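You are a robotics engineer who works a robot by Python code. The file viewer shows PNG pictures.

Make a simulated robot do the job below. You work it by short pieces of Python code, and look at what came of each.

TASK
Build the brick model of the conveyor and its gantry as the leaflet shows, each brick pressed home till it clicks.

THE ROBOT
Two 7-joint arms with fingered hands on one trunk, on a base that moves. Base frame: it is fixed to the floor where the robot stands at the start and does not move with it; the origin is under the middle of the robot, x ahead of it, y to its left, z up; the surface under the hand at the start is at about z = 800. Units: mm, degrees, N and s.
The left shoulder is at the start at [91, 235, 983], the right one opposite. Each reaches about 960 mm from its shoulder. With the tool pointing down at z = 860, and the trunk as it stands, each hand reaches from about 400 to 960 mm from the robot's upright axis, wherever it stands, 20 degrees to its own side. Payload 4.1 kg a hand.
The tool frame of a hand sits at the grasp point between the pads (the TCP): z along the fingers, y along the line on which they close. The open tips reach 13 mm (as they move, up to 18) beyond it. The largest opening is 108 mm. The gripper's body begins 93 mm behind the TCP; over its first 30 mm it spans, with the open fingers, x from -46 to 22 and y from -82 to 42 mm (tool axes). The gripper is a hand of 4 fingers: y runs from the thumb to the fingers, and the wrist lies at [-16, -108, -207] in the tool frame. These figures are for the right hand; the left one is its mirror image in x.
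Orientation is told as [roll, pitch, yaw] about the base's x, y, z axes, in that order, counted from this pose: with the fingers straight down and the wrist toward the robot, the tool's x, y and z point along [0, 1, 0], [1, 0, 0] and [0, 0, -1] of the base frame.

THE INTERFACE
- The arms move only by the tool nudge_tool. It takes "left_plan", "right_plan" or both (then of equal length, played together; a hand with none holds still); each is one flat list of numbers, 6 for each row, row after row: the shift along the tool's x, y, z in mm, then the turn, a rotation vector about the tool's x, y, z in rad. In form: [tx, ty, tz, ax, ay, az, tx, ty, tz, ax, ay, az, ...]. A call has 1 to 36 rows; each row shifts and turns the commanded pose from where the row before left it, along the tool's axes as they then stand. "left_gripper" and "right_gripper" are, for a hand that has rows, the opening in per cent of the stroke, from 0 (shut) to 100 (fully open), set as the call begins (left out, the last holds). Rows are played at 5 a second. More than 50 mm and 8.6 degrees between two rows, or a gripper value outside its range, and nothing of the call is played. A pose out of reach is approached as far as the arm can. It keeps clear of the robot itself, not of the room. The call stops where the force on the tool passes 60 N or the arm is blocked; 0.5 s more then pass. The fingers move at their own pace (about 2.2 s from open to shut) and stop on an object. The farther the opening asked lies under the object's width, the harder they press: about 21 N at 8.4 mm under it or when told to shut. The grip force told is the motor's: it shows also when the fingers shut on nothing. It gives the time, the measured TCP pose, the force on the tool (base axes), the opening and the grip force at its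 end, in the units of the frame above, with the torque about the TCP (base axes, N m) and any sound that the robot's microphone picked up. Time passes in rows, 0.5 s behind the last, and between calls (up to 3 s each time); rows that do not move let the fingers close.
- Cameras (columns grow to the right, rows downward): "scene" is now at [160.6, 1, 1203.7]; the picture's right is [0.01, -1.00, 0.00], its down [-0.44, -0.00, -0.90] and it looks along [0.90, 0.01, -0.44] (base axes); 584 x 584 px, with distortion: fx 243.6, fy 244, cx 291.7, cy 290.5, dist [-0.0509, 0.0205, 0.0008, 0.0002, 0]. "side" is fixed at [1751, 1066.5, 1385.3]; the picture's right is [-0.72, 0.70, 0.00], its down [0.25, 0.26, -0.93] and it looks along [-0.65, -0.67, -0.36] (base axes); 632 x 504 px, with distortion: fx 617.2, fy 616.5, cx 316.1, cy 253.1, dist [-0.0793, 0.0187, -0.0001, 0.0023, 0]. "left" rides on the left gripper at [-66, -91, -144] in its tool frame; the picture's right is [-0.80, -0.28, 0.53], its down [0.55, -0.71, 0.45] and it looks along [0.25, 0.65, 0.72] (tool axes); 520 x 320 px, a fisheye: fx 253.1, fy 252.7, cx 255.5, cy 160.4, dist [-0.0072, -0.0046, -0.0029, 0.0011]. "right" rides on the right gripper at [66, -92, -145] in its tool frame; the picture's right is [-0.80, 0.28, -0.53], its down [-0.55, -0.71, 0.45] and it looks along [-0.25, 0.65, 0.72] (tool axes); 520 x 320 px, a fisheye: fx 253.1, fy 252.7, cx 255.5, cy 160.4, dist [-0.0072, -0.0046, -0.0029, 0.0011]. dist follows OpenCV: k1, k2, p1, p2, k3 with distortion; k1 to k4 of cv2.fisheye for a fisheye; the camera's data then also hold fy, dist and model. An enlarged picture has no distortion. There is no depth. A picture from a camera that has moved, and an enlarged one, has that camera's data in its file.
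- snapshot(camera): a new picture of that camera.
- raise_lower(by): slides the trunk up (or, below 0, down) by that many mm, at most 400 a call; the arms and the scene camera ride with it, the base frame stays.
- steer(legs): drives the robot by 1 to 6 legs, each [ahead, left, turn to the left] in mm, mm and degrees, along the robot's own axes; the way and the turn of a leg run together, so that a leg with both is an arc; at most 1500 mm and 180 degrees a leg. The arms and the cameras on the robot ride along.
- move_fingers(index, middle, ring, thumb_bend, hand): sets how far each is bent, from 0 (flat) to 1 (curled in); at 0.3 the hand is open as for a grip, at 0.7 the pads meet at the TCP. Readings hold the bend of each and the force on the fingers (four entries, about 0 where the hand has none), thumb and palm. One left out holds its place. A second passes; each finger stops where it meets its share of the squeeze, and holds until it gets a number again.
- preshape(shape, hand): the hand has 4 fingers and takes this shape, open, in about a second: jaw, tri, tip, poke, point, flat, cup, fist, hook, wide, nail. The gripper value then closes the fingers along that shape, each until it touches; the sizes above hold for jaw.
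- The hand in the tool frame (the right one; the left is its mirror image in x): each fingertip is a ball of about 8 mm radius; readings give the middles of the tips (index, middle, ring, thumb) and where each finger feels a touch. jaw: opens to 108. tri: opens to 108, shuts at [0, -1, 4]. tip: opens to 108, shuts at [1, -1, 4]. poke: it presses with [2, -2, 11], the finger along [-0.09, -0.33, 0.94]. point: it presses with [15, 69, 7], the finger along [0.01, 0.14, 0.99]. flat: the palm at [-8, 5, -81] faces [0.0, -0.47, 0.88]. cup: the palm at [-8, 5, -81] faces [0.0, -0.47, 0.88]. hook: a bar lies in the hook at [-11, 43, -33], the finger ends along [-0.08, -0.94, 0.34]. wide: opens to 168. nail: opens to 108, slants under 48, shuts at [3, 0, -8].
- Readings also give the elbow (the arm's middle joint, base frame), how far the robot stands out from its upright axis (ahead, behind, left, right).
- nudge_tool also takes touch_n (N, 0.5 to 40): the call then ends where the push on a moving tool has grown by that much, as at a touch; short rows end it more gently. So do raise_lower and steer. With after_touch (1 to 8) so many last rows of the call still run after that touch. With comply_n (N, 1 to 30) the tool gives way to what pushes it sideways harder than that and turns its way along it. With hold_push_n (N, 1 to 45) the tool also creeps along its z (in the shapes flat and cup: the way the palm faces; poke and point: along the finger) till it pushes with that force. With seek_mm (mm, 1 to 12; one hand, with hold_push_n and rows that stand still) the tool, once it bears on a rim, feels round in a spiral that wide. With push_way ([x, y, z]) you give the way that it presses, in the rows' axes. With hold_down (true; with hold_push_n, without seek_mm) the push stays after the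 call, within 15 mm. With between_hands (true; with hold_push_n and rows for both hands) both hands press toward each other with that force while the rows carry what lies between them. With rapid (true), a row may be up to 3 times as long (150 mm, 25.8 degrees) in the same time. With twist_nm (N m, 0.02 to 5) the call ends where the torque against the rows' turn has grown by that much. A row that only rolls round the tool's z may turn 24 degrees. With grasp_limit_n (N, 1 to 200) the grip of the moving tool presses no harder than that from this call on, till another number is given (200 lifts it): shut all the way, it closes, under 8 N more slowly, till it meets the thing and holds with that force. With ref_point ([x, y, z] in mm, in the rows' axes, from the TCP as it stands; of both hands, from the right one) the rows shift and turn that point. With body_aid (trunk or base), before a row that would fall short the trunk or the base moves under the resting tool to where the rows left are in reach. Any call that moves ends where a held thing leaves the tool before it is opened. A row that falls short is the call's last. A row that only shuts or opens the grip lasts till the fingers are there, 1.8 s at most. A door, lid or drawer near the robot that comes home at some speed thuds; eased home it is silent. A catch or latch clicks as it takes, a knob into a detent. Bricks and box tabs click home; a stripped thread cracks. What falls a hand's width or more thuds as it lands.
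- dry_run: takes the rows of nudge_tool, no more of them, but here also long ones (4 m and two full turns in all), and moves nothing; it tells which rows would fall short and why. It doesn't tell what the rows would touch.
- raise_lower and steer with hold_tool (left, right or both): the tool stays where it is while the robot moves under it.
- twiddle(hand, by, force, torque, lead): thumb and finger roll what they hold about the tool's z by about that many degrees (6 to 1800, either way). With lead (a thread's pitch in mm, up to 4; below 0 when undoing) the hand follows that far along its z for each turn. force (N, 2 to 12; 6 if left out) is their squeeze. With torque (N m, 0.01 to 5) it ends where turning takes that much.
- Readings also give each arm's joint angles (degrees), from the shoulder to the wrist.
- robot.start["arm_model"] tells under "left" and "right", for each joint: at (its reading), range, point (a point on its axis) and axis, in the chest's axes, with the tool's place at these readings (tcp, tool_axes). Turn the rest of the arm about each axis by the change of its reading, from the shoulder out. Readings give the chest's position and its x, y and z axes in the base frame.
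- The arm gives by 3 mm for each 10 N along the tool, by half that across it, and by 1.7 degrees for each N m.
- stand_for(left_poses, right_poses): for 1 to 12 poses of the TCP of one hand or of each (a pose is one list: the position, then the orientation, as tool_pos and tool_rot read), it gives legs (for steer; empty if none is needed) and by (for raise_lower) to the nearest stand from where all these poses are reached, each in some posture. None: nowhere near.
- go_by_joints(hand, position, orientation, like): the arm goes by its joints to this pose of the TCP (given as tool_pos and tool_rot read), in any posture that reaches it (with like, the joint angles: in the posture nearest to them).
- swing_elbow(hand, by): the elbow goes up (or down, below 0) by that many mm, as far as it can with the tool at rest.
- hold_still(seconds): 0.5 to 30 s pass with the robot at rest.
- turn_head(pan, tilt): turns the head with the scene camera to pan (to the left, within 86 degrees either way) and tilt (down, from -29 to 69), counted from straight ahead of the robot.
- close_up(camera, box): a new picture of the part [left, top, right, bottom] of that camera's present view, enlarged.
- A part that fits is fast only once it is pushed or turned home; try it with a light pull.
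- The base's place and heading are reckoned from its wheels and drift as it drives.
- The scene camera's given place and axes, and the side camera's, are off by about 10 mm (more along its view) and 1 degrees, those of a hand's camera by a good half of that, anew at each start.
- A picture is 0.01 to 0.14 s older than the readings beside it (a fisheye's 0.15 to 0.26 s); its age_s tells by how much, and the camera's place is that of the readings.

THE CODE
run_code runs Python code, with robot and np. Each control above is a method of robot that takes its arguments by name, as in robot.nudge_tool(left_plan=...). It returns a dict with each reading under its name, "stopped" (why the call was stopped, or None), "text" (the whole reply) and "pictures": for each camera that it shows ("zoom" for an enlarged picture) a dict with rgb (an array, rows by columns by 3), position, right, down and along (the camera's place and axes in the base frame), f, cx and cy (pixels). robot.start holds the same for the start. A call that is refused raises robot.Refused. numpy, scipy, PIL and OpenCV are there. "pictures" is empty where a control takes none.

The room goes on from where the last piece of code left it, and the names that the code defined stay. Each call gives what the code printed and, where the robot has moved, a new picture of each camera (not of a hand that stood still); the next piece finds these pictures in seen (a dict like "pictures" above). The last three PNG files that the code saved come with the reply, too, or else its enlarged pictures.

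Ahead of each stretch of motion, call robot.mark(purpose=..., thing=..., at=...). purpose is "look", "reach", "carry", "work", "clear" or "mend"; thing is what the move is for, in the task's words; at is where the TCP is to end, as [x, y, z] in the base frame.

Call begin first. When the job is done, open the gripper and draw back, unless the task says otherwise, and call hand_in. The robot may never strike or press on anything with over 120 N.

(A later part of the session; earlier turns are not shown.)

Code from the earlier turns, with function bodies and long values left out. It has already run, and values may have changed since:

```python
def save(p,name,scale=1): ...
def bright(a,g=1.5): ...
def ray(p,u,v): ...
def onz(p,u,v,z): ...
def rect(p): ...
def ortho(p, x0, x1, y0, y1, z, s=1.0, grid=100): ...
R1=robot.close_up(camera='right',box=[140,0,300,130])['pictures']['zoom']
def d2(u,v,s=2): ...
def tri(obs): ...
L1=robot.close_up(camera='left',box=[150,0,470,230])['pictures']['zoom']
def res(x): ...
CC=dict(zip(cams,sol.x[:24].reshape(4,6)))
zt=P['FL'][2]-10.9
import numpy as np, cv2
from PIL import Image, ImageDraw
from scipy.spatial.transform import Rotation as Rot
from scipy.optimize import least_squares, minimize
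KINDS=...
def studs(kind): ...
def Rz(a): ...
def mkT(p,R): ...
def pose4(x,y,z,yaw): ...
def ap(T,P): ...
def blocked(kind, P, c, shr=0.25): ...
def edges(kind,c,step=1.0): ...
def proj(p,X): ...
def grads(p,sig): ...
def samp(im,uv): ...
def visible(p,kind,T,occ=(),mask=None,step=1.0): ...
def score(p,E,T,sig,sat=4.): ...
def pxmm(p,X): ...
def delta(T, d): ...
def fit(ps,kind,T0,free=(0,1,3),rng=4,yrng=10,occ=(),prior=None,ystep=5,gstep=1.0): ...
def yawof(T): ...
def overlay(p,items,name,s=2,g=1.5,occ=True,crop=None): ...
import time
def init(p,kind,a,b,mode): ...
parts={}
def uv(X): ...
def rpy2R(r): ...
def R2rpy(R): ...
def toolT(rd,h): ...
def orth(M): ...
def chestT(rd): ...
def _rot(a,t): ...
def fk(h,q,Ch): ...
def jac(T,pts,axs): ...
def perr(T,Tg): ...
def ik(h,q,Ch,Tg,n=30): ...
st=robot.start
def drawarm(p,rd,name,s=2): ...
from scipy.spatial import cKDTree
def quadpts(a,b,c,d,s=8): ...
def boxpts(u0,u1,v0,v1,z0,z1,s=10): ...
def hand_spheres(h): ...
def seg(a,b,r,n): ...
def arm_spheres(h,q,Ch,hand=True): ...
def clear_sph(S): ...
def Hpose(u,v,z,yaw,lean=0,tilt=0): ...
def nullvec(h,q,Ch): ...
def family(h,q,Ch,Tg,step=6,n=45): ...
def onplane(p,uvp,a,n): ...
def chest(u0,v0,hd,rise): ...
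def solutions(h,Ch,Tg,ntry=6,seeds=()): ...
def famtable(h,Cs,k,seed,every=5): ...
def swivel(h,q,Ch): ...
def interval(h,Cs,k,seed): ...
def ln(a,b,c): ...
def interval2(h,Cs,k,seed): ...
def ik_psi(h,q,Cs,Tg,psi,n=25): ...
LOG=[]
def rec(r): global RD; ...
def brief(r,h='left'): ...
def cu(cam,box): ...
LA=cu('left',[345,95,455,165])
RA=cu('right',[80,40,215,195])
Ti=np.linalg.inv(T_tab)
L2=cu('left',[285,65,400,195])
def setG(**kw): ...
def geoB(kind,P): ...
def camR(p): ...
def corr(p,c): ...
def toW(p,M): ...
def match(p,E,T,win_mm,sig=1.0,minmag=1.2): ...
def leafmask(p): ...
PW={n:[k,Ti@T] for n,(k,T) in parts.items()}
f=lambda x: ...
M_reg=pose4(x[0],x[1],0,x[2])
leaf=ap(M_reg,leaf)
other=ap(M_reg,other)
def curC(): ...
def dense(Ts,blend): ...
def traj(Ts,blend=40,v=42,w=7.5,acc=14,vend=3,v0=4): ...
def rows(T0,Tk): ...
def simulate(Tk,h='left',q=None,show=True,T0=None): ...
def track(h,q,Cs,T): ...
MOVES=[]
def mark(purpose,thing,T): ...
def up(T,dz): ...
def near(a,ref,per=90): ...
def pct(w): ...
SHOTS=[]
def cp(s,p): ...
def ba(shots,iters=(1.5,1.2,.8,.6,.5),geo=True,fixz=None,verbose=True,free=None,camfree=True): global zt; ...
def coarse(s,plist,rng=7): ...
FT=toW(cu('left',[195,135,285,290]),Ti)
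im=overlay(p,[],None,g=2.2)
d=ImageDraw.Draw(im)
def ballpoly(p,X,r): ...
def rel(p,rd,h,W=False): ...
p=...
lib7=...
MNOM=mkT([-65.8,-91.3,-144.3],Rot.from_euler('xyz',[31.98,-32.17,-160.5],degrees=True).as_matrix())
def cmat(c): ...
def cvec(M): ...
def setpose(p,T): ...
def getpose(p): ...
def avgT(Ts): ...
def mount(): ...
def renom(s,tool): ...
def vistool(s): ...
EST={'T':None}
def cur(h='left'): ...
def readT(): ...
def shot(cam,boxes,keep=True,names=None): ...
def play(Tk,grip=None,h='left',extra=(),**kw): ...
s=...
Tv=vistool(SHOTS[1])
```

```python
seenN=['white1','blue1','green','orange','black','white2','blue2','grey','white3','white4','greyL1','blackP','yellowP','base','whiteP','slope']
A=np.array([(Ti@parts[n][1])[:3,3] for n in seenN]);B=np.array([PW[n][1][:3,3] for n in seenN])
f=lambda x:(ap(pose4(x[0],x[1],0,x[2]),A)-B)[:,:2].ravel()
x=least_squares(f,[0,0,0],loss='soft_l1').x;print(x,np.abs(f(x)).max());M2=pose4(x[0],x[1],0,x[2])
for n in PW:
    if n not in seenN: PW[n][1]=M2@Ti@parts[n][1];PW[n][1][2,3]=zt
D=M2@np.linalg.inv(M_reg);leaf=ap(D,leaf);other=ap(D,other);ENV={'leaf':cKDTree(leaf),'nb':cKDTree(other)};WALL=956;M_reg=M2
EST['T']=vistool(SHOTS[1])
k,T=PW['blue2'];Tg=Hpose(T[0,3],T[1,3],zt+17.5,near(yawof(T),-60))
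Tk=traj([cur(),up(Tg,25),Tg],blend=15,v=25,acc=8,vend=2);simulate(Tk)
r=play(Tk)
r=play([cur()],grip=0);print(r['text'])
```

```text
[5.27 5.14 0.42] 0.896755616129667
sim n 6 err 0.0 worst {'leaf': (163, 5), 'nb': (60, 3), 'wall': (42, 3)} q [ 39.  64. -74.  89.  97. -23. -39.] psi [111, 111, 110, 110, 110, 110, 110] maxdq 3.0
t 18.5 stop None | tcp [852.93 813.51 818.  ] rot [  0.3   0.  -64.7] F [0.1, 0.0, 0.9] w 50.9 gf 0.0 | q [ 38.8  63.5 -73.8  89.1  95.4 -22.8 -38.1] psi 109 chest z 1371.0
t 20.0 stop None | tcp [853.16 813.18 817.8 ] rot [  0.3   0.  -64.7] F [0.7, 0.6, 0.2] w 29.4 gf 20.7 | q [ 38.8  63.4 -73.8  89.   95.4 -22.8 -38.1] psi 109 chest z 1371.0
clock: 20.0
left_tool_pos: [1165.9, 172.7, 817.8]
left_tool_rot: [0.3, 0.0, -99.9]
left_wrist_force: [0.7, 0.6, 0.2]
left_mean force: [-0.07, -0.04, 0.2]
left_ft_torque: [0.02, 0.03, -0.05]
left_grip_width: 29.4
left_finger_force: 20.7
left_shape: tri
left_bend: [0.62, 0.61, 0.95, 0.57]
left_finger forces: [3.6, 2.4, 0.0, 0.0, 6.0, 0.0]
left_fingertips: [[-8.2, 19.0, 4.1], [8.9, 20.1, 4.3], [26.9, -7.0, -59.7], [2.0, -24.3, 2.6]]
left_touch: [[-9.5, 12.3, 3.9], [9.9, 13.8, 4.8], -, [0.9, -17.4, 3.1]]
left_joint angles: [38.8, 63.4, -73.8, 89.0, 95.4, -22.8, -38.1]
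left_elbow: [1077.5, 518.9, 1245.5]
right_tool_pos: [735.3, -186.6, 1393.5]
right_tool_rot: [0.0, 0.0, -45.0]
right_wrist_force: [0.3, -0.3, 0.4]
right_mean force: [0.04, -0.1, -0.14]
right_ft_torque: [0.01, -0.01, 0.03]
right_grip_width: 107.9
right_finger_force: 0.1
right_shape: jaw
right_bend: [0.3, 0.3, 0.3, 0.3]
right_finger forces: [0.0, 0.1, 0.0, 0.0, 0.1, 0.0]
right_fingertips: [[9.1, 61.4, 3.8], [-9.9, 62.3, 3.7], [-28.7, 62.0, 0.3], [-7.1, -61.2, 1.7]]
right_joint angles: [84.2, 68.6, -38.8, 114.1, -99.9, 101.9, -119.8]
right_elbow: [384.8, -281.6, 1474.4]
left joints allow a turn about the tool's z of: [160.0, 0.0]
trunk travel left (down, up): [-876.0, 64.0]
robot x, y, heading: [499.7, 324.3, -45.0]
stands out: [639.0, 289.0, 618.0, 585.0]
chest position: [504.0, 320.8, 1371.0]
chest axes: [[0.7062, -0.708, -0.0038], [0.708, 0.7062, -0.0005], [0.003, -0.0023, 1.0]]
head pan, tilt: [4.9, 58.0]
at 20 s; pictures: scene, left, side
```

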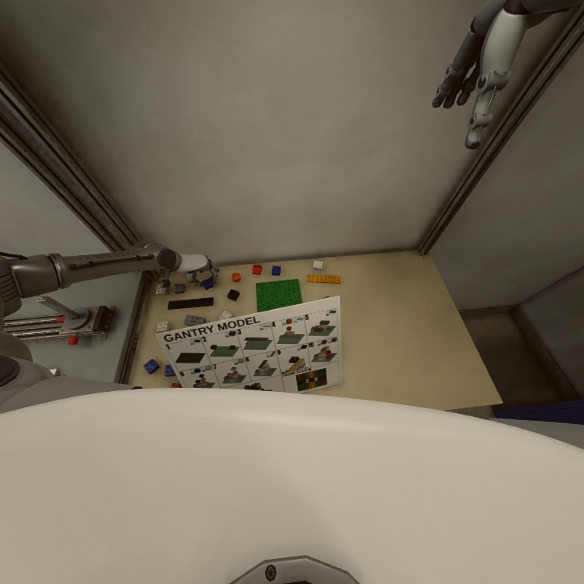

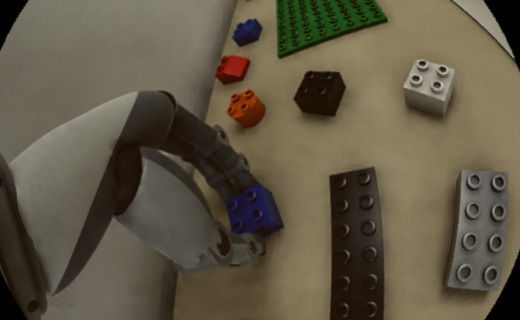

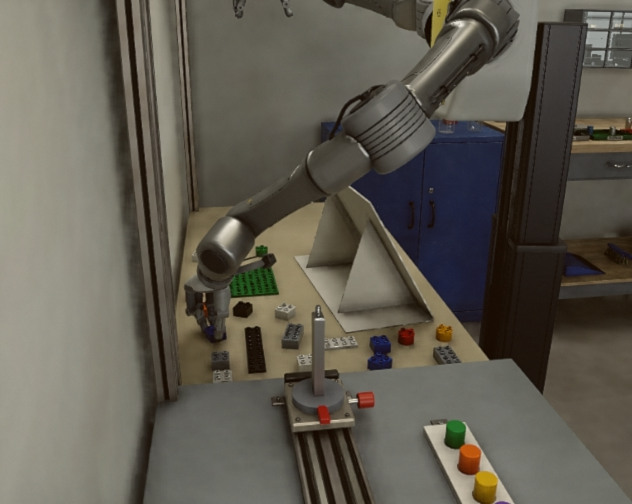

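```python
lib8=r'''
def icp(ps,kind,T,wins=(2,1.5,1,.7,.5,.5),occ=(),sig=None,T0=None):
    # 6-dof pose of one part; sig: prior sigmas (world xyz mm, world rot deg) about T0
    T=T.copy();T0=T.copy() if T0 is None else T0;sig=np.array(sig if sig is not None else [5,5,5,10,10,10],float)*[1,1,1,np.pi/180,np.pi/180,np.pi/180]
    for win in wins:
        H=np.diag(1/sig**2);b=-np.r_[T[:3,3]-T0[:3,3],Rot.from_matrix(T[:3,:3]@T0[:3,:3].T).as_rotvec()]/sig**2;st=[]
        for p in ps:
            m=match(p,visible(p,kind,T,occ,step=.7),T,win,minmag=.8)
            if m is None or len(m['off'])<10: continue
            J=np.c_[m['gw'],np.cross(m['Pw']-T[:3,3],m['gw'])];w=m['w']/(1+(m['off']/max(.7,.3*win*m['k']))**2)/8
            H+=J.T@(J*w[:,None]);b+=J.T@(w*m['off']);st.append((round(float(np.median(abs(m['off']))),2),round(float(m['frac']),2)))
        d=np.linalg.solve(H,b);T=mkT(T[:3,3]+d[:3],Rot.from_rotvec(d[3:]).as_matrix()@T[:3,:3])
    sd=np.sqrt(np.diag(np.linalg.inv(H)));sd[3:]=np.degrees(sd[3:])
    return T,st,sd
def loc(s,names=None,wins=(2,1.5,1,.7,.5),skip=()):
    # place a shot's camera against the known map
    sig=np.array([2.]*3+[.003]*3)
    for win in wins:
        H=np.diag(1/sig**2);b=-s['c']/sig**2;st=[]
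        for p0 in s['pics']:
            p=cp(s,p0)
            for nm in (names or PW):
                if nm in skip: continue
                k,T=PW[nm]
                if ((T[:3,3]-p['position'])@p['along'])<30: continue
                q=proj(p,T[:3,3])[0];Hh,Ww=p['rgb'].shape[:2];mg=KINDS[k][0]*8*pxmm(p,T[:3,3])
                if q[0]<-mg or q[1]<-mg or q[0]>Ww+mg or q[1]>Hh+mg: continue
                occ=[v for o,v in PW.items() if o!=nm and np.linalg.norm(v[1][:3,3]-T[:3,3])<140]
                m=match(p,visible(p,k,T,occ,step=1.),T,win)
                if m is None or len(m['off'])<25 or m['frac']<.3: continue
                J=np.c_[-m['g'],-np.cross(m['Xc'],m['g'])];w=m['w']/(1+(m['off']/max(.7,.3*win*m['k']))**2)/8
                H+=J.T@(J*w[:,None]);b+=J.T@(w*m['off']);st.append((nm,round(float(np.median(abs(m['off']))),2),round(float(m['frac']),2)))
        s['c']=s['c']+np.linalg.solve(H,b)
    return st
def fish(X):
    # point(s) in W -> pixel of the left camera's full view
    C=cur()@mount();x=(np.atleast_2d(X)-C[:3,3])@C[:3,:3];r=np.hypot(x[:,0],x[:,1]);th=np.arctan2(r,x[:,2])
    td=th*(1-.0072*th**2-.0046*th**4-.0029*th**6+.0011*th**8)
    return np.c_[255.5+253.1*td*x[:,0]/r,160.4+252.7*td*x[:,1]/r]
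def boxfor(X,mg=6,mn=88):
    q=fish(X);lo=q.min(0)-mg;hi=q.max(0)+mg;c=(lo+hi)/2;hw=np.maximum((hi-lo)/2,mn/2)
    lo=np.maximum(c-hw,0);hi=np.minimum(c+hw,[520,320]);return [int(lo[0]),int(lo[1]),int(np.ceil(hi[0])),int(np.ceil(hi[1]))]
def corners(k,T):
    nx,ny,h,_=KINDS[k];return ap(T,[[sx*nx*8,sy*ny*8,z] for sx in(-1,1) for sy in(-1,1) for z in(0,h+4)])
def capmask(p,segs):
    m=np.zeros(p['rgb'].shape[:2],np.uint8)
    for a,b,r in segs:
        for X in np.linspace(a,b,14):
            if (X-p['position'])@p['along']>15: cv2.fillConvexPoly(m,np.round(ballpoly(p,X,r)).astype(np.int32),1)
    return m>0
def ballpoly(p,X,r):
    a=X-p['position'];a/=np.linalg.norm(a);b=np.cross(a,[0,0,1]);b/=np.linalg.norm(b);c=np.cross(a,b);th=np.linspace(0,2*np.pi,24)
    return proj(p,X+r*(np.outer(np.cos(th),b)+np.outer(np.sin(th),c)))
def thumbmask(s,p,Tt):
    t=s['tips'][3];pts=[t,t+[1,-10,-22],np.array([5,-43,-58.]),np.array([8,-45,-95.])];rr=[9,11.5,15]
    return capmask(p,[(ap(Tt,pts[i]),ap(Tt,pts[i+1]),rr[i]) for i in range(3)])
def tilt(T): return np.degrees([np.arcsin(T[0,2]),np.arcsin(T[1,2])])
'''
open('lib8.py','w').write(lib8);exec(lib8)
s=shot('left',[boxfor(corners(*PW['blue2'])),[210,0,400,130],[300,150,400,320]],keep=False)
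print(loc(s,skip=['blue2']),s['c'][:3],np.degrees(s['c'][3:]));Tv=vistool(s);print('vis',Tv[:3,3],'est',cur()[:3,3])
p=cp(s,s['pics'][0]);p['mask']=thumbmask(s,p,Tv)
T1,sc=fit(p,'b22',PW['blue2'][1],rng=4,yrng=5);T2,st_,sd=icp([p],'b22',T1);print(sc,st_,sd,T2[:3,3],yawof(T2),tilt(T2));print('in tool',(np.linalg.inv(Tv)@T2)[:3,3])
overlay(p,[('b22',T2)],'a.png',g=2.2)
SH=cu('side',[165,255,270,360]);save(bright(SH['rgb'],2),'b.png',2)
```

```text
[('white1', 0.48, 0.37), ('orange', 0.74, 0.58), ('black', 0.59, 0.71), ('white2', 0.27, 0.86), ('base', 0.54, 0.32), ('slope', 0.67, 0.35), ('blackP', 0.6, 0.81)] [1.38 1.05 1.17] [ 0.16 -0.03 -0.12]
vis [853.04 813.16 816.41] est [852.02 813.8  818.59]
0.5302720649590623 [(0.57, 0.95)] [0.2  0.16 0.26 0.25 0.2  0.16] [850.83 815.65 801.27] 113.35178688144552 [-0.08  0.37]
in tool [-0.97 -3.22 15.12]
at 20 s; pictures: a.png, b.png
```

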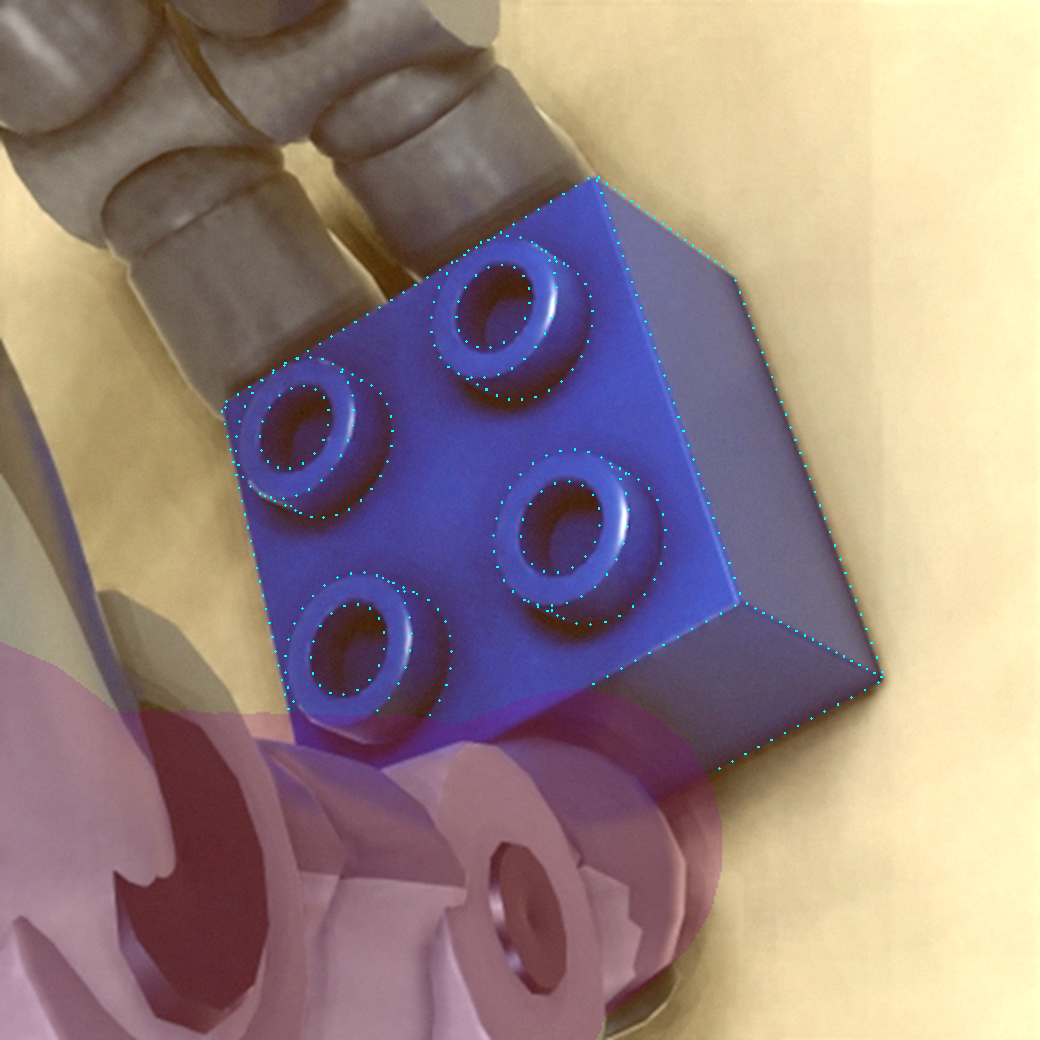

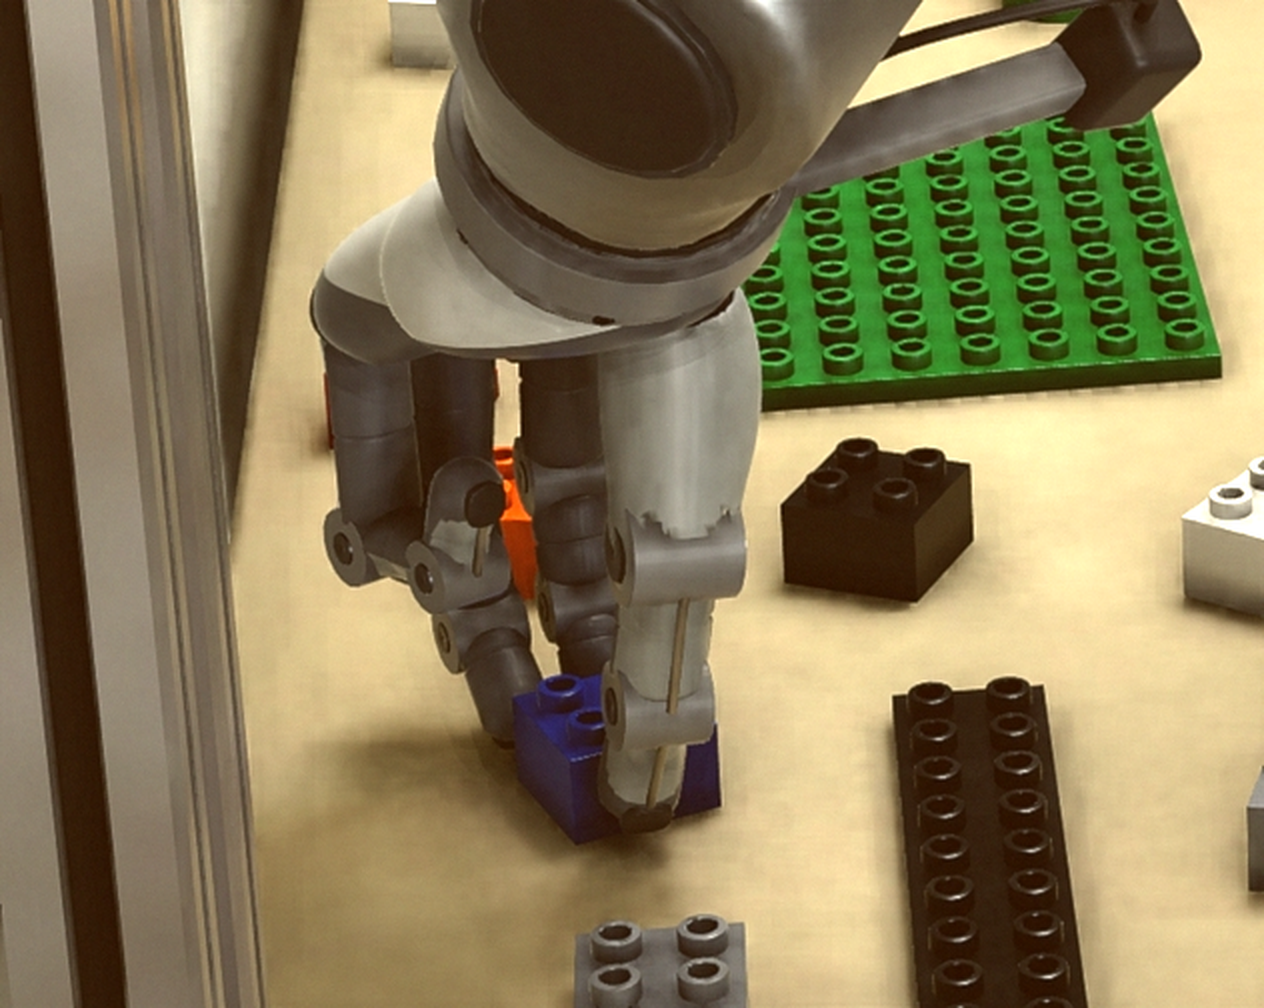

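```python
print(loc(s,skip=['blue2'],wins=(3,2,2,1.5,1,.7,.5)),s['c'][:3],np.degrees(s['c'][3:]));Tv=vistool(s);print(Tv[:3,3])
overlay(cp(s,s['pics'][1]),[v for n,v in PW.items() if n!='blue2'],'a.png');print([p['f'] for p in s['pics']])
```

```text
[('white1', 0.37, 0.65), ('blue1', 0.35, 0.77), ('orange', 0.36, 0.76), ('black', 0.39, 0.71), ('white2', 0.24, 0.84), ('yellowP', 0.31, 0.66), ('base', 0.37, 0.83), ('slope', 0.2, 0.76), ('blackP', 0.67, 0.81)] [1.3  0.12 1.27] [-0.11  0.04  0.03]
[852.96 813.09 816.49]
[1377.9, 524.7, 574.1]
at 20 s; pictures: a.png
```

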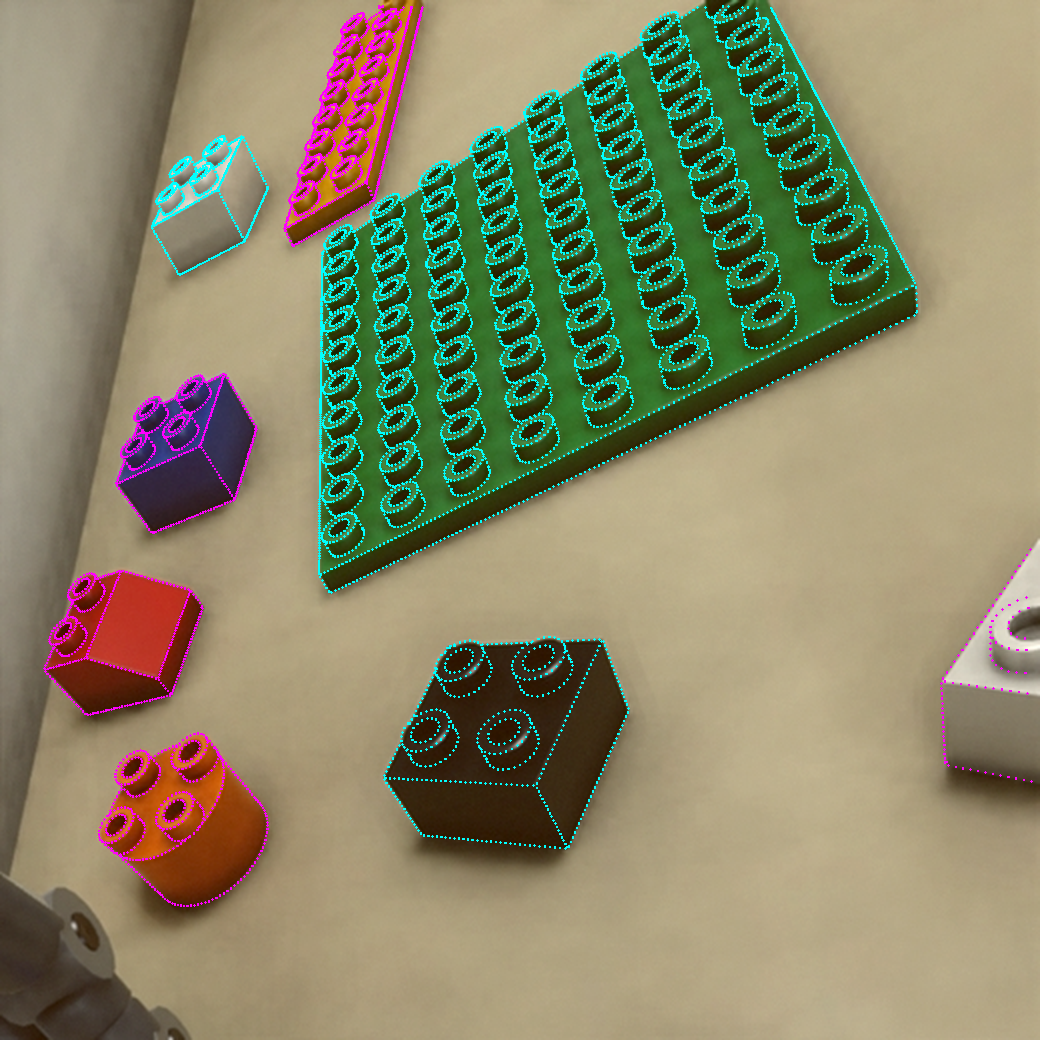

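```python
lib9=r'''
def slot(x,y,z,yaw=0): return PW['base'][1]@pose4(x,y,z,yaw)
def tyaw(T): return float(np.degrees(np.arctan2(T[1,1],T[0,1])))
def symgoal(kind,Tt,Hh,ypref):
    ks=(0,90,180,270) if kind in('b22','r22') else ((0,) if kind=='s22' else (0,180))
    c=[(abs((tyaw(Tt@pose4(0,0,0,k)@np.linalg.inv(Hh))-ypref+180)%360-180),k) for k in ks];k=min(c)[1]
    return Tt@pose4(0,0,0,k)
HELD={}
def look_held(extra=None,names=None,wins=(3,2,2,1.5,1,.7,.5),crs=2,tag='a',mask=True):
    k=HELD['kind'];Tb=cur()@HELD['H']
    bx=[boxfor(corners(k,Tb))]+(extra or [])
    s=shot('left',bx,keep=False);s['c']=cvec(np.linalg.inv(s['tool']@mount())@cur()@mount())*.6
    Tv=vistool(s)
    for p in s['pics']:
        q=cp(s,p);m=np.zeros(p['rgb'].shape[:2],np.uint8);cv2.fillConvexPoly(m,cv2.convexHull(np.round(proj(q,corners(k,Tv@HELD['H']))).astype(np.int32)),1)
        p['mask']=(cv2.dilate(m,np.ones((9,9),np.uint8))>0)|handmask(s,q,Tv)
    st=loc(s,names=names,wins=wins);Tv=vistool(s);p=cp(s,s['pics'][0]);p['mask']=thumbmask(s,p,Tv) if mask else None
    T0=Tv@HELD['H']
    if crs: T0,sc=fit(p,k,T0,rng=crs,yrng=0)
    T,st2,sd=icp([p],k,T0);Hn=np.linalg.inv(Tv)@T;D=np.linalg.inv(HELD['H'])@Hn
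    print(' loc',st,'vis-est',Tv[:3,3]-cur()[:3,3],'vis-read',Tv[:3,3]-readT()[:3,3]);print(' held',st2,'sd',sd,'in tool',Hn[:3,3],'slip',D[:3,3],np.degrees(Rot.from_matrix(D[:3,:3]).as_rotvec()))
    HELD['H']=Hn;EST['T']=Tv;HELD['s']=s
    ims=[overlay(p,[(k,T)],None,s=1.3,g=2)]+[overlay(cp(s,q),list(PW.values()),None,s=1.3,g=1.7) for q in s['pics'][1:2]]
    tile(ims,tag+'.png');return T
def tile(ims,name):
    W=sum(i.width for i in ims);o=Image.new('RGB',(W,max(i.height for i in ims)));x=0
    for i in ims: o.paste(i,(x,0));x+=i.width
    o.save(name)
def handmask(s,p,Tt):
    segs=[]
    for i,x in((0,-9),(1,10),(2,30)):
        t=s['tips'][i]
        if t[2]<-30: continue
        segs+=[(t,t+[0,12,-22],9),(t+[0,12,-22],np.array([x,max(42,t[1]+15),-45.]),11),(np.array([x,max(42,t[1]+15),-45.]),np.array([x,22,-90.]),13)]
    segs+=[(np.array([-5,20,-95.]),np.array([10,-40,-110.]),22)]
    return capmask(p,[(ap(Tt,a),ap(Tt,b),r) for a,b,r in segs])|thumbmask(s,p,Tt)
def offs(T,Tt):
    D=np.linalg.inv(Tt)@T;return 'offset',D[:3,3],'rot',np.degrees(Rot.from_matrix(D[:3,:3]).as_rotvec())
'''
open('lib9.py','w').write(lib9);exec(lib9)
p=cp(s,s['pics'][0]);p['mask']=thumbmask(s,p,Tv);T2,st_,sd=icp([p],'b22',T2)
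EST['T']=Tv;HELD.update(name='blue2',kind='b22',H=np.linalg.inv(Tv)@T2);PW.pop('blue2')
Tt=symgoal('b22',slot(-64,0,6.4),HELD['H'],-88);HELD['goal']=Tt;Tg=Tt@np.linalg.inv(HELD['H'])
a=up(cur(),50);b=up(Tg,44)
Tk=traj([cur(),a,b,up(Tg,12.5)],blend=25,v=40);simulate(Tk)
mark('carry','blue brick',Tg);r=play(Tk);print(r['left_finger forces'],r['left_fingertips'])
T=look_held([boxfor(corners(*PW['base']))]);print(offs(T,Tt))
```

```text
sim n 10 err 0.0 worst {'leaf': (96, 8), 'nb': (61, 0), 'wall': (42, 1)} q [ 46.  52. -82. 102.  70. -29. -19.] psi [109, 108, 103, 98, 96, 96] maxdq 6.0
t 23.2 stop None | tcp [778.3  619.52 836.3 ] rot [  0.2  -0.1 -86.4] F [-0.1, 0.4, 0.2] w 23.8 gf 20.9 | q [ 45.3  52.8 -81.3 102.8  71.1 -28.6 -20.6] psi 96 chest z 1369.5
[10.3, 9.8, 0.1, 0.0, 19.9, 0.0] [[-9.8, 17.9, 4.3], [8.7, 18.9, 4.2], [26.7, -5.0, -70.1], [1.9, -22.5, 2.9]]
 loc [('base', 0.94, 0.48), ('yellowP', 0.36, 0.69), ('base', 0.52, 0.36)] vis-est [-0.7   1.81  2.38] vis-read [-0.93  0.64  1.18]
 held [(0.64, 0.95)] sd [0.13 0.19 0.25 0.25 0.19 0.17] in tool [-1.55 -2.68 14.65] slip [-0.57  0.56  0.47] [ 0.22 -0.87 -0.96]
('offset', array([ 1.24,  1.27, 15.35]), 'rot', array([ 0.49, -0.78, -1.06]))
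at 23 s; pictures: scene, left, side, a.png
```

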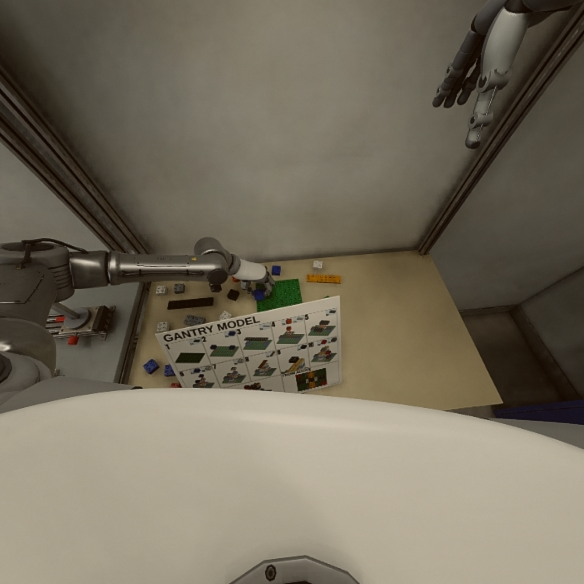

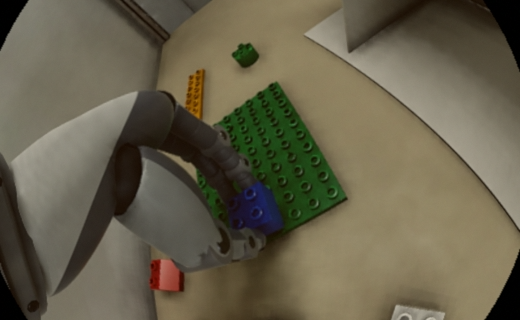

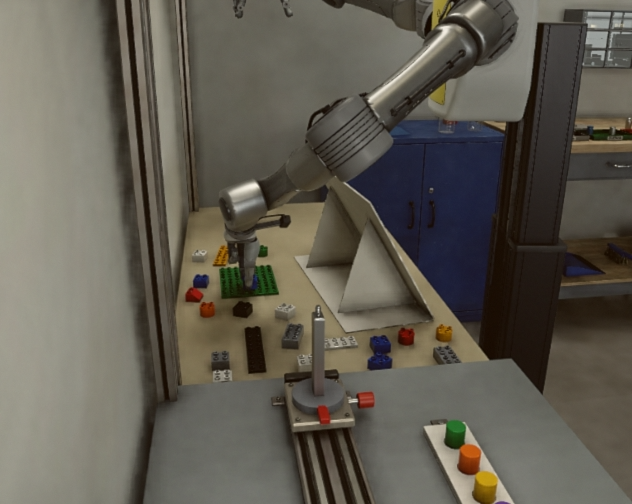

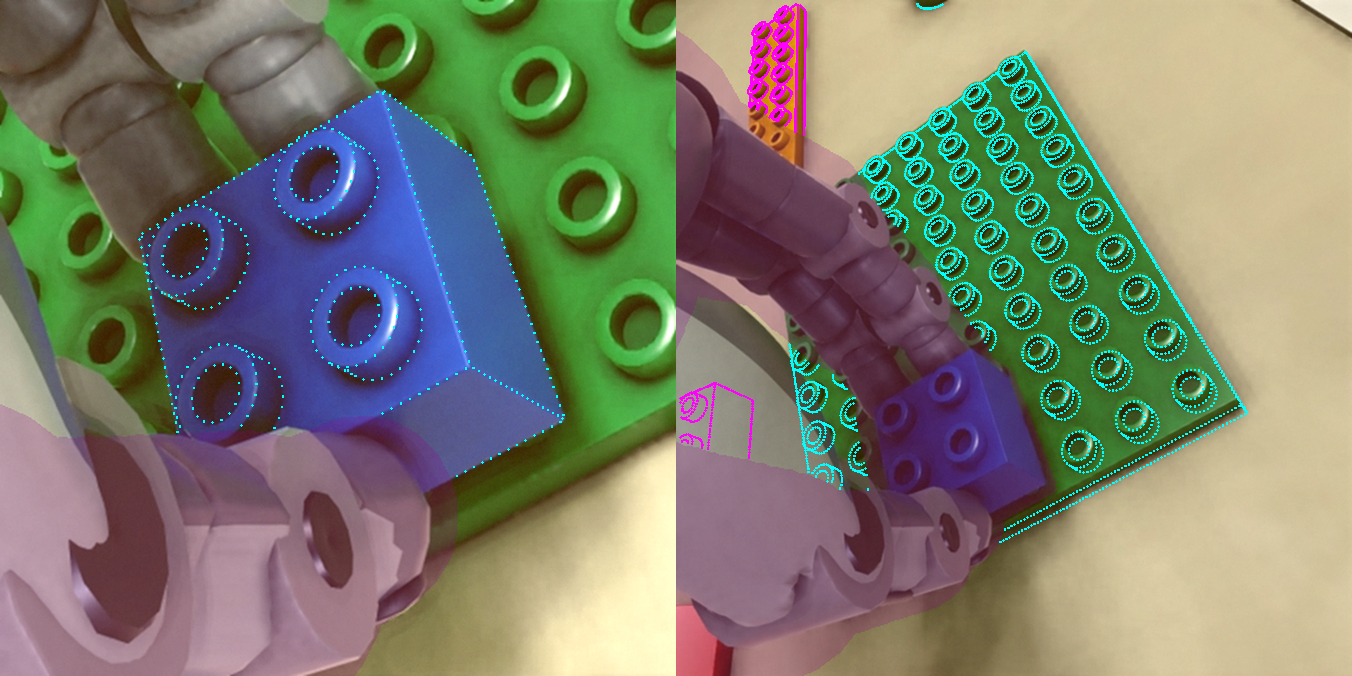

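```python
lib10=r'''
def inview(p,k,T):
    if ((T[:3,3]-p['position'])@p['along'])<30: return False
    q=proj(p,T[:3,3])[0];Hh,Ww=p['rgb'].shape[:2];mg=KINDS[k][0]*8*pxmm(p,T[:3,3])
    return not(q[0]<-mg or q[1]<-mg or q[0]>Ww+mg or q[1]>Hh+mg)
def fastscore(p,Pw,Tw,W,mm,dist):
    sig=max(1.0,round(mm*p['f']/dist*2)/2);gx,gy=grads(p,sig)
    uv=proj(p,Pw);t=proj(p,Pw+Tw*.3)-uv;t/=np.linalg.norm(t,axis=1,keepdims=True)+1e-9
    def f(q):
        u=proj(q,Pw).astype(np.float32)[None];a=cv2.remap(gx,u[...,0],u[...,1],cv2.INTER_LINEAR)[0];b=cv2.remap(gy,u[...,0],u[...,1],cv2.INTER_LINEAR)[0]
        n=np.linalg.norm(a*t[:,1:]-b*t[:,:1],axis=1);al=np.linalg.norm(a*t[:,:1]+b*t[:,1:],axis=1)
        return float((W*(n/(n+4)-.6*al/(al+4))).sum())
    return f
def gloc(s,names=None,skip=(),rng=4,step=1.):
    for mm,grid in((.5,True),(.25,False)):
        F=[];tw=0
        for p0 in s['pics']:
            grads(p0,1.0);p=cp(s,p0);A=[]
            for nm in (names or PW):
                k,T=PW[nm]
                if nm in skip or not inview(p,k,T): continue
                occ=[v for o,v in PW.items() if o!=nm and np.linalg.norm(v[1][:3,3]-T[:3,3])<140]
                P,Tn,W=visible(p,k,T,occ,step=2. if grid else 1.2);A.append(np.c_[ap(T,P),Tn@T[:3,:3].T,W])
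            if not A or sum(map(len,A))<20: continue
            A=np.vstack(A)[:30000];F.append((p,fastscore(p,A[:,:3],A[:,3:6],A[:,6],mm,np.median((A[:,:3]-p['position'])@p['along']))));tw+=A[:,6].sum()
        C=getpose(F[0][0]);piv=vistool(s)[:3,3]+[0,0,-20]
        def Cn(x):
            R=Rot.from_rotvec(np.radians(x[3:]*.3)).as_matrix();return mkT(piv+R@(C[:3,3]-piv)+x[:3],R@C[:3,:3])
        def tot(x):
            T=Cn(x);return sum(f(setpose(dict(f=p['f'],cx=p['cx'],cy=p['cy']),T)) for p,f in F)/tw
        x=np.zeros(6)
        if grid:
            g=np.arange(-rng,rng+.01,step);c=[(tot(np.array([a,b,z,0,0,0.])),a,b,z) for a in g for b in g for z in g[::2]];x[:3]=max(c)[1:]
        r=minimize(lambda x:-tot(x)+.002*(x[3:]**2).sum(),x,method='Nelder-Mead',options=dict(initial_simplex=np.vstack([x,x+np.eye(6)*(.7 if grid else .3)]),xatol=.03,fatol=1e-4))
        s['c']=cvec(np.linalg.inv(getpose(corr(s['pics'][0],CC[s['cam']])))@Cn(r.x))
    return round(-r.fun,2),loc(s,names=names,skip=skip,wins=(.7,.5,.5))
def handmask(s,p,Tt):
    segs=[]
    for i,x in((0,-9),(1,10),(2,30)):
        t=s['tips'][i]
        if t[2]<-30: continue
        segs+=[(t,t+[0,12,-22],9),(t+[0,12,-22],np.array([x,max(42,t[1]+15),-45.]),11),(np.array([x,max(42,t[1]+15),-45.]),np.array([x,22,-90.]),13)]
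    segs+=[(np.array([-5,20,-95.]),np.array([10,-40,-110.]),22),(np.array([5,-36,-58.]),np.array([5,-30,-95.]),17)]
    return capmask(p,[(ap(Tt,a),ap(Tt,b),r) for a,b,r in segs])|thumbmask(s,p,Tt)
def look_held(extra=None,names=None,crs=2,tag='a',mask=True,s=None,rng=4):
    k=HELD['kind'];Tb=cur()@HELD['H']
    if s is None: s=shot('left',[boxfor(corners(k,Tb))]+(extra or []),keep=False)
    s['c']=cvec(np.linalg.inv(s['tool']@mount())@cur()@mount())*.5
    Tv=vistool(s)
    for p in s['pics']:
        q=cp(s,p);m=np.zeros(p['rgb'].shape[:2],np.uint8);cv2.fillConvexPoly(m,cv2.convexHull(np.round(proj(q,corners(k,Tv@HELD['H']))).astype(np.int32)),1)
        p['mask']=(cv2.dilate(m,np.ones((9,9),np.uint8))>0)|handmask(s,q,Tv)
    st=gloc(s,names=names,rng=rng);Tv=vistool(s);p=cp(s,s['pics'][0]);p['mask']=thumbmask(s,p,Tv) if mask else None
    T0=Tv@HELD['H']
    if crs: T0,sc=fit(p,k,T0,rng=crs,yrng=0,free=(0,1,2,3,4,5))
    T,st2,sd=icp([p],k,T0,wins=(1,.7,.5,.5,.4));Hn=np.linalg.inv(Tv)@T;D=np.linalg.inv(HELD['H'])@Hn
    print(' loc',st,'vis-est',Tv[:3,3]-cur()[:3,3],'vis-read',Tv[:3,3]-readT()[:3,3]);print(' held',st2,'sd',sd,'in tool',Hn[:3,3],'slip',D[:3,3],np.degrees(Rot.from_matrix(D[:3,:3]).as_rotvec()))
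    HELD['H']=Hn;EST['T']=Tv;HELD['s']=s
    ims=[overlay(p,[(k,T)],None,s=1.3,g=2)]+[overlay(cp(s,q),list(PW.values()),None,s=1.3,g=1.7) for q in s['pics'][1:2]]
    tile(ims,tag+'.png');return T
'''
open('lib10.py','w').write(lib10);exec(lib10)
EST['T']=up(Tg,12.5);t0=time.time();T=look_held(s=HELD['s']);print(offs(T,Tt),time.time()-t0)
```

```text
loc (np.float64(0.5), [('base', 0.79, 0.84), ('yellowP', 0.34, 0.73), ('base', 0.34, 0.84)]) vis-est [-0.89  3.46  1.55] vis-read [-1.12  2.29  0.35]
 held [(0.61, 0.94)] sd [0.13 0.2  0.26 0.26 0.2  0.18] in tool [-1.55 -2.67 14.66] slip [-0.    0.   -0.02] [ 0.02 -0.02  0.01]
('offset', array([ 2.83,  1.36, 14.49]), 'rot', array([ 0.35, -0.52, -1.09])) 4.239263534545898
at 23 s; pictures: a.png
```

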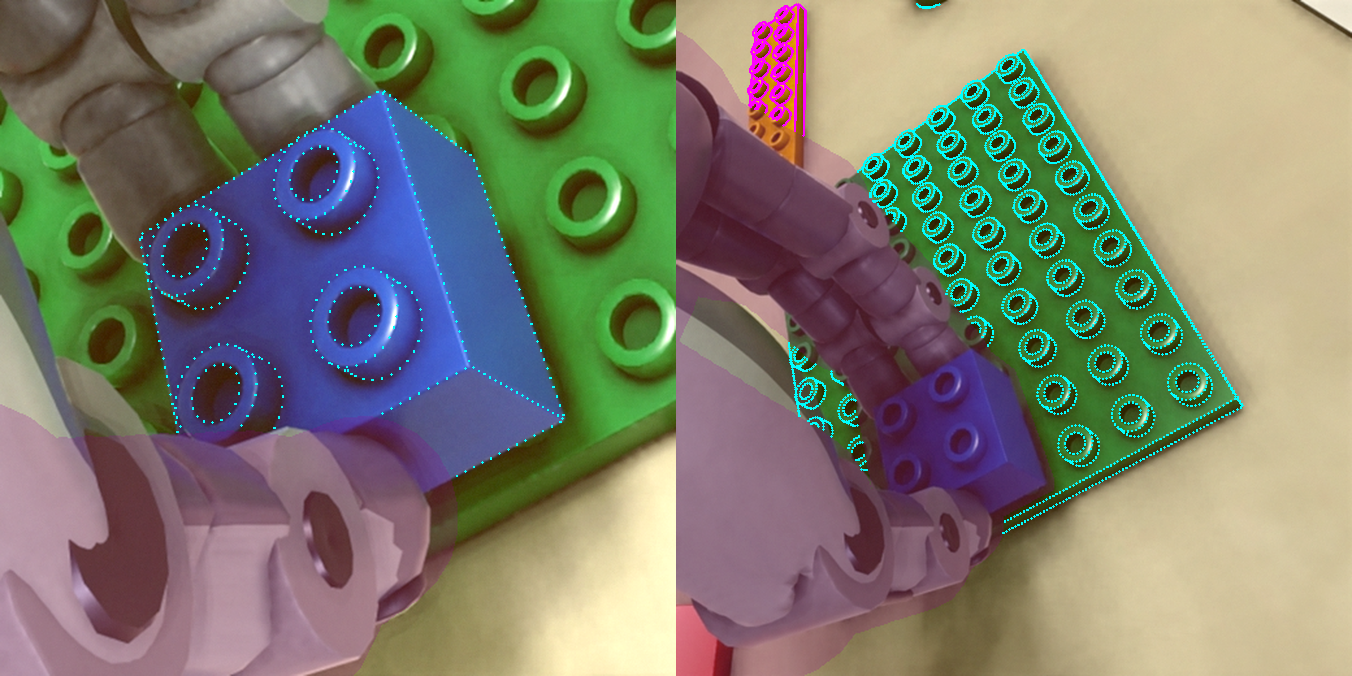

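```python
Tg=Tt@np.linalg.inv(HELD['H'])
Tk=traj([cur(),up(Tg,9),up(Tg,6)],blend=2,v=5,acc=3,vend=1.5,v0=2);print(len(Tk));r=play(Tk)
T=look_held([boxfor(corners(*PW['base']))],rng=2);print(offs(T,Tt))
```

```text
3
t 24.3 stop None | tcp [779.92 616.01 827.7 ] rot [  0.5  -0.4 -85.5] F [-0.2, -1.3, -0.3] w 23.8 gf 21.3 | q [ 44.4  51.6 -81.1 101.4  69.2 -28.1 -19.4] psi 95 chest z 1369.5
 loc (np.float64(0.5), [('base', 0.83, 0.82), ('yellowP', 0.36, 0.72), ('base', 0.36, 0.84)]) vis-est [ 0.92 -1.03 -0.72] vis-read [-0.4   2.16 -0.24]
 held [(0.61, 0.94)] sd [0.14 0.19 0.26 0.25 0.19 0.18] in tool [-1.56 -2.71 14.61] slip [0.04 0.01 0.05] [-0.05  0.02  0.02]
('offset', array([-0.9 , -0.89,  5.35]), 'rot', array([-0.05, -0.41, -0.26]))
at 24 s; pictures: scene, left, side, a.png
```

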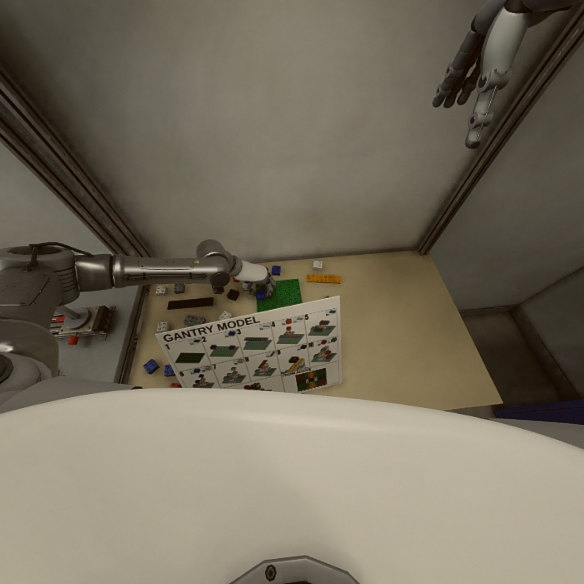

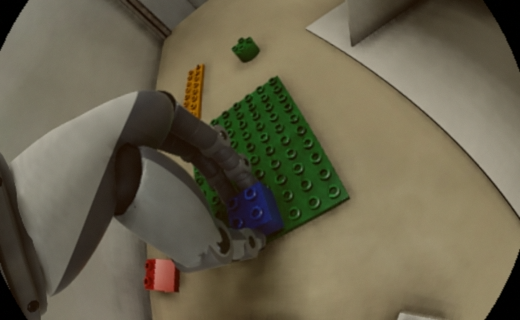

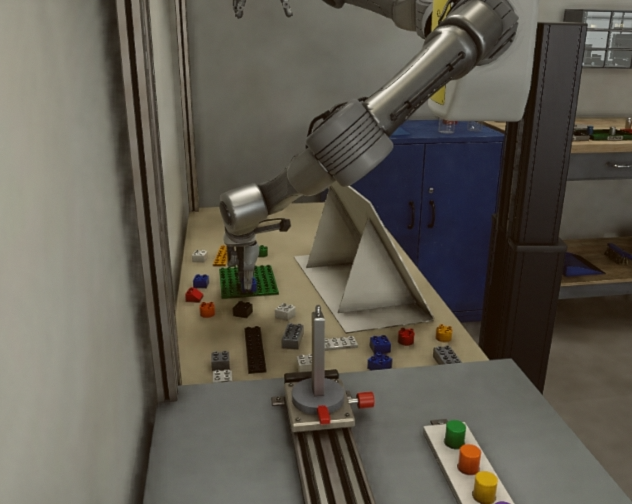

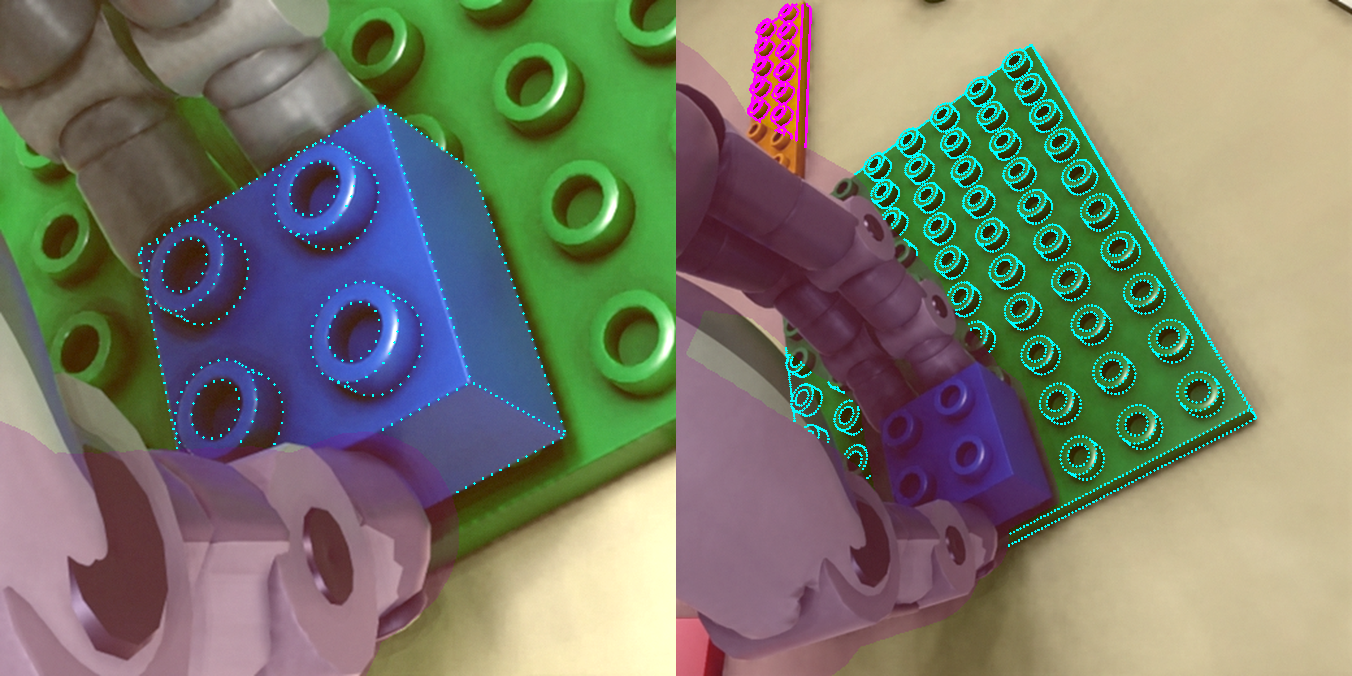

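```python
Tg=Tt@np.linalg.inv(HELD['H'])
Tk=[up(Tg,z) for z in (5.3,4,2.5,1,-.5)];r=play(Tk,touch_n=5)
T=look_held([boxfor(corners(*PW['base']))],rng=2);print(offs(T,Tt))
```

```text
t 26.0 stop stopped in row 5 (left hand): the force on the tool changed by as much as was asked; the commanded pose now lies on the row's line, as far along as the tool got | tcp [778.57 616.89 827.2 ] rot [  0.3  -0.7 -85. ] F [-0.2, -0.3, 1.4] w 23.8 gf 20.8 | q [ 43.8  51.7 -80.9 101.3  69.2 -27.5 -19.4] psi 95 chest z 1369.4
   > stopped in row 5 (left hand): the force on the tool changed by as much as was asked; the commanded pose now lies on the row's line, as far along as the tool got
 loc (np.float64(0.5), [('base', 0.63, 0.81), ('yellowP', 0.36, 0.74), ('base', 0.35, 0.83)]) vis-est [-0.22  2.69 -1.54] vis-read [-0.22  2.69 -1.54]
 held [(0.63, 0.94)] sd [0.14 0.19 0.26 0.26 0.19 0.18] in tool [-1.63 -2.81 14.51] slip [0.09 0.08 0.1 ] [ 0.31 -0.01 -0.08]
('offset', array([0.52, 0.35, 3.62]), 'rot', array([0.33, 0.02, 0.09]))
at 26 s; pictures: scene, side, a.png
```

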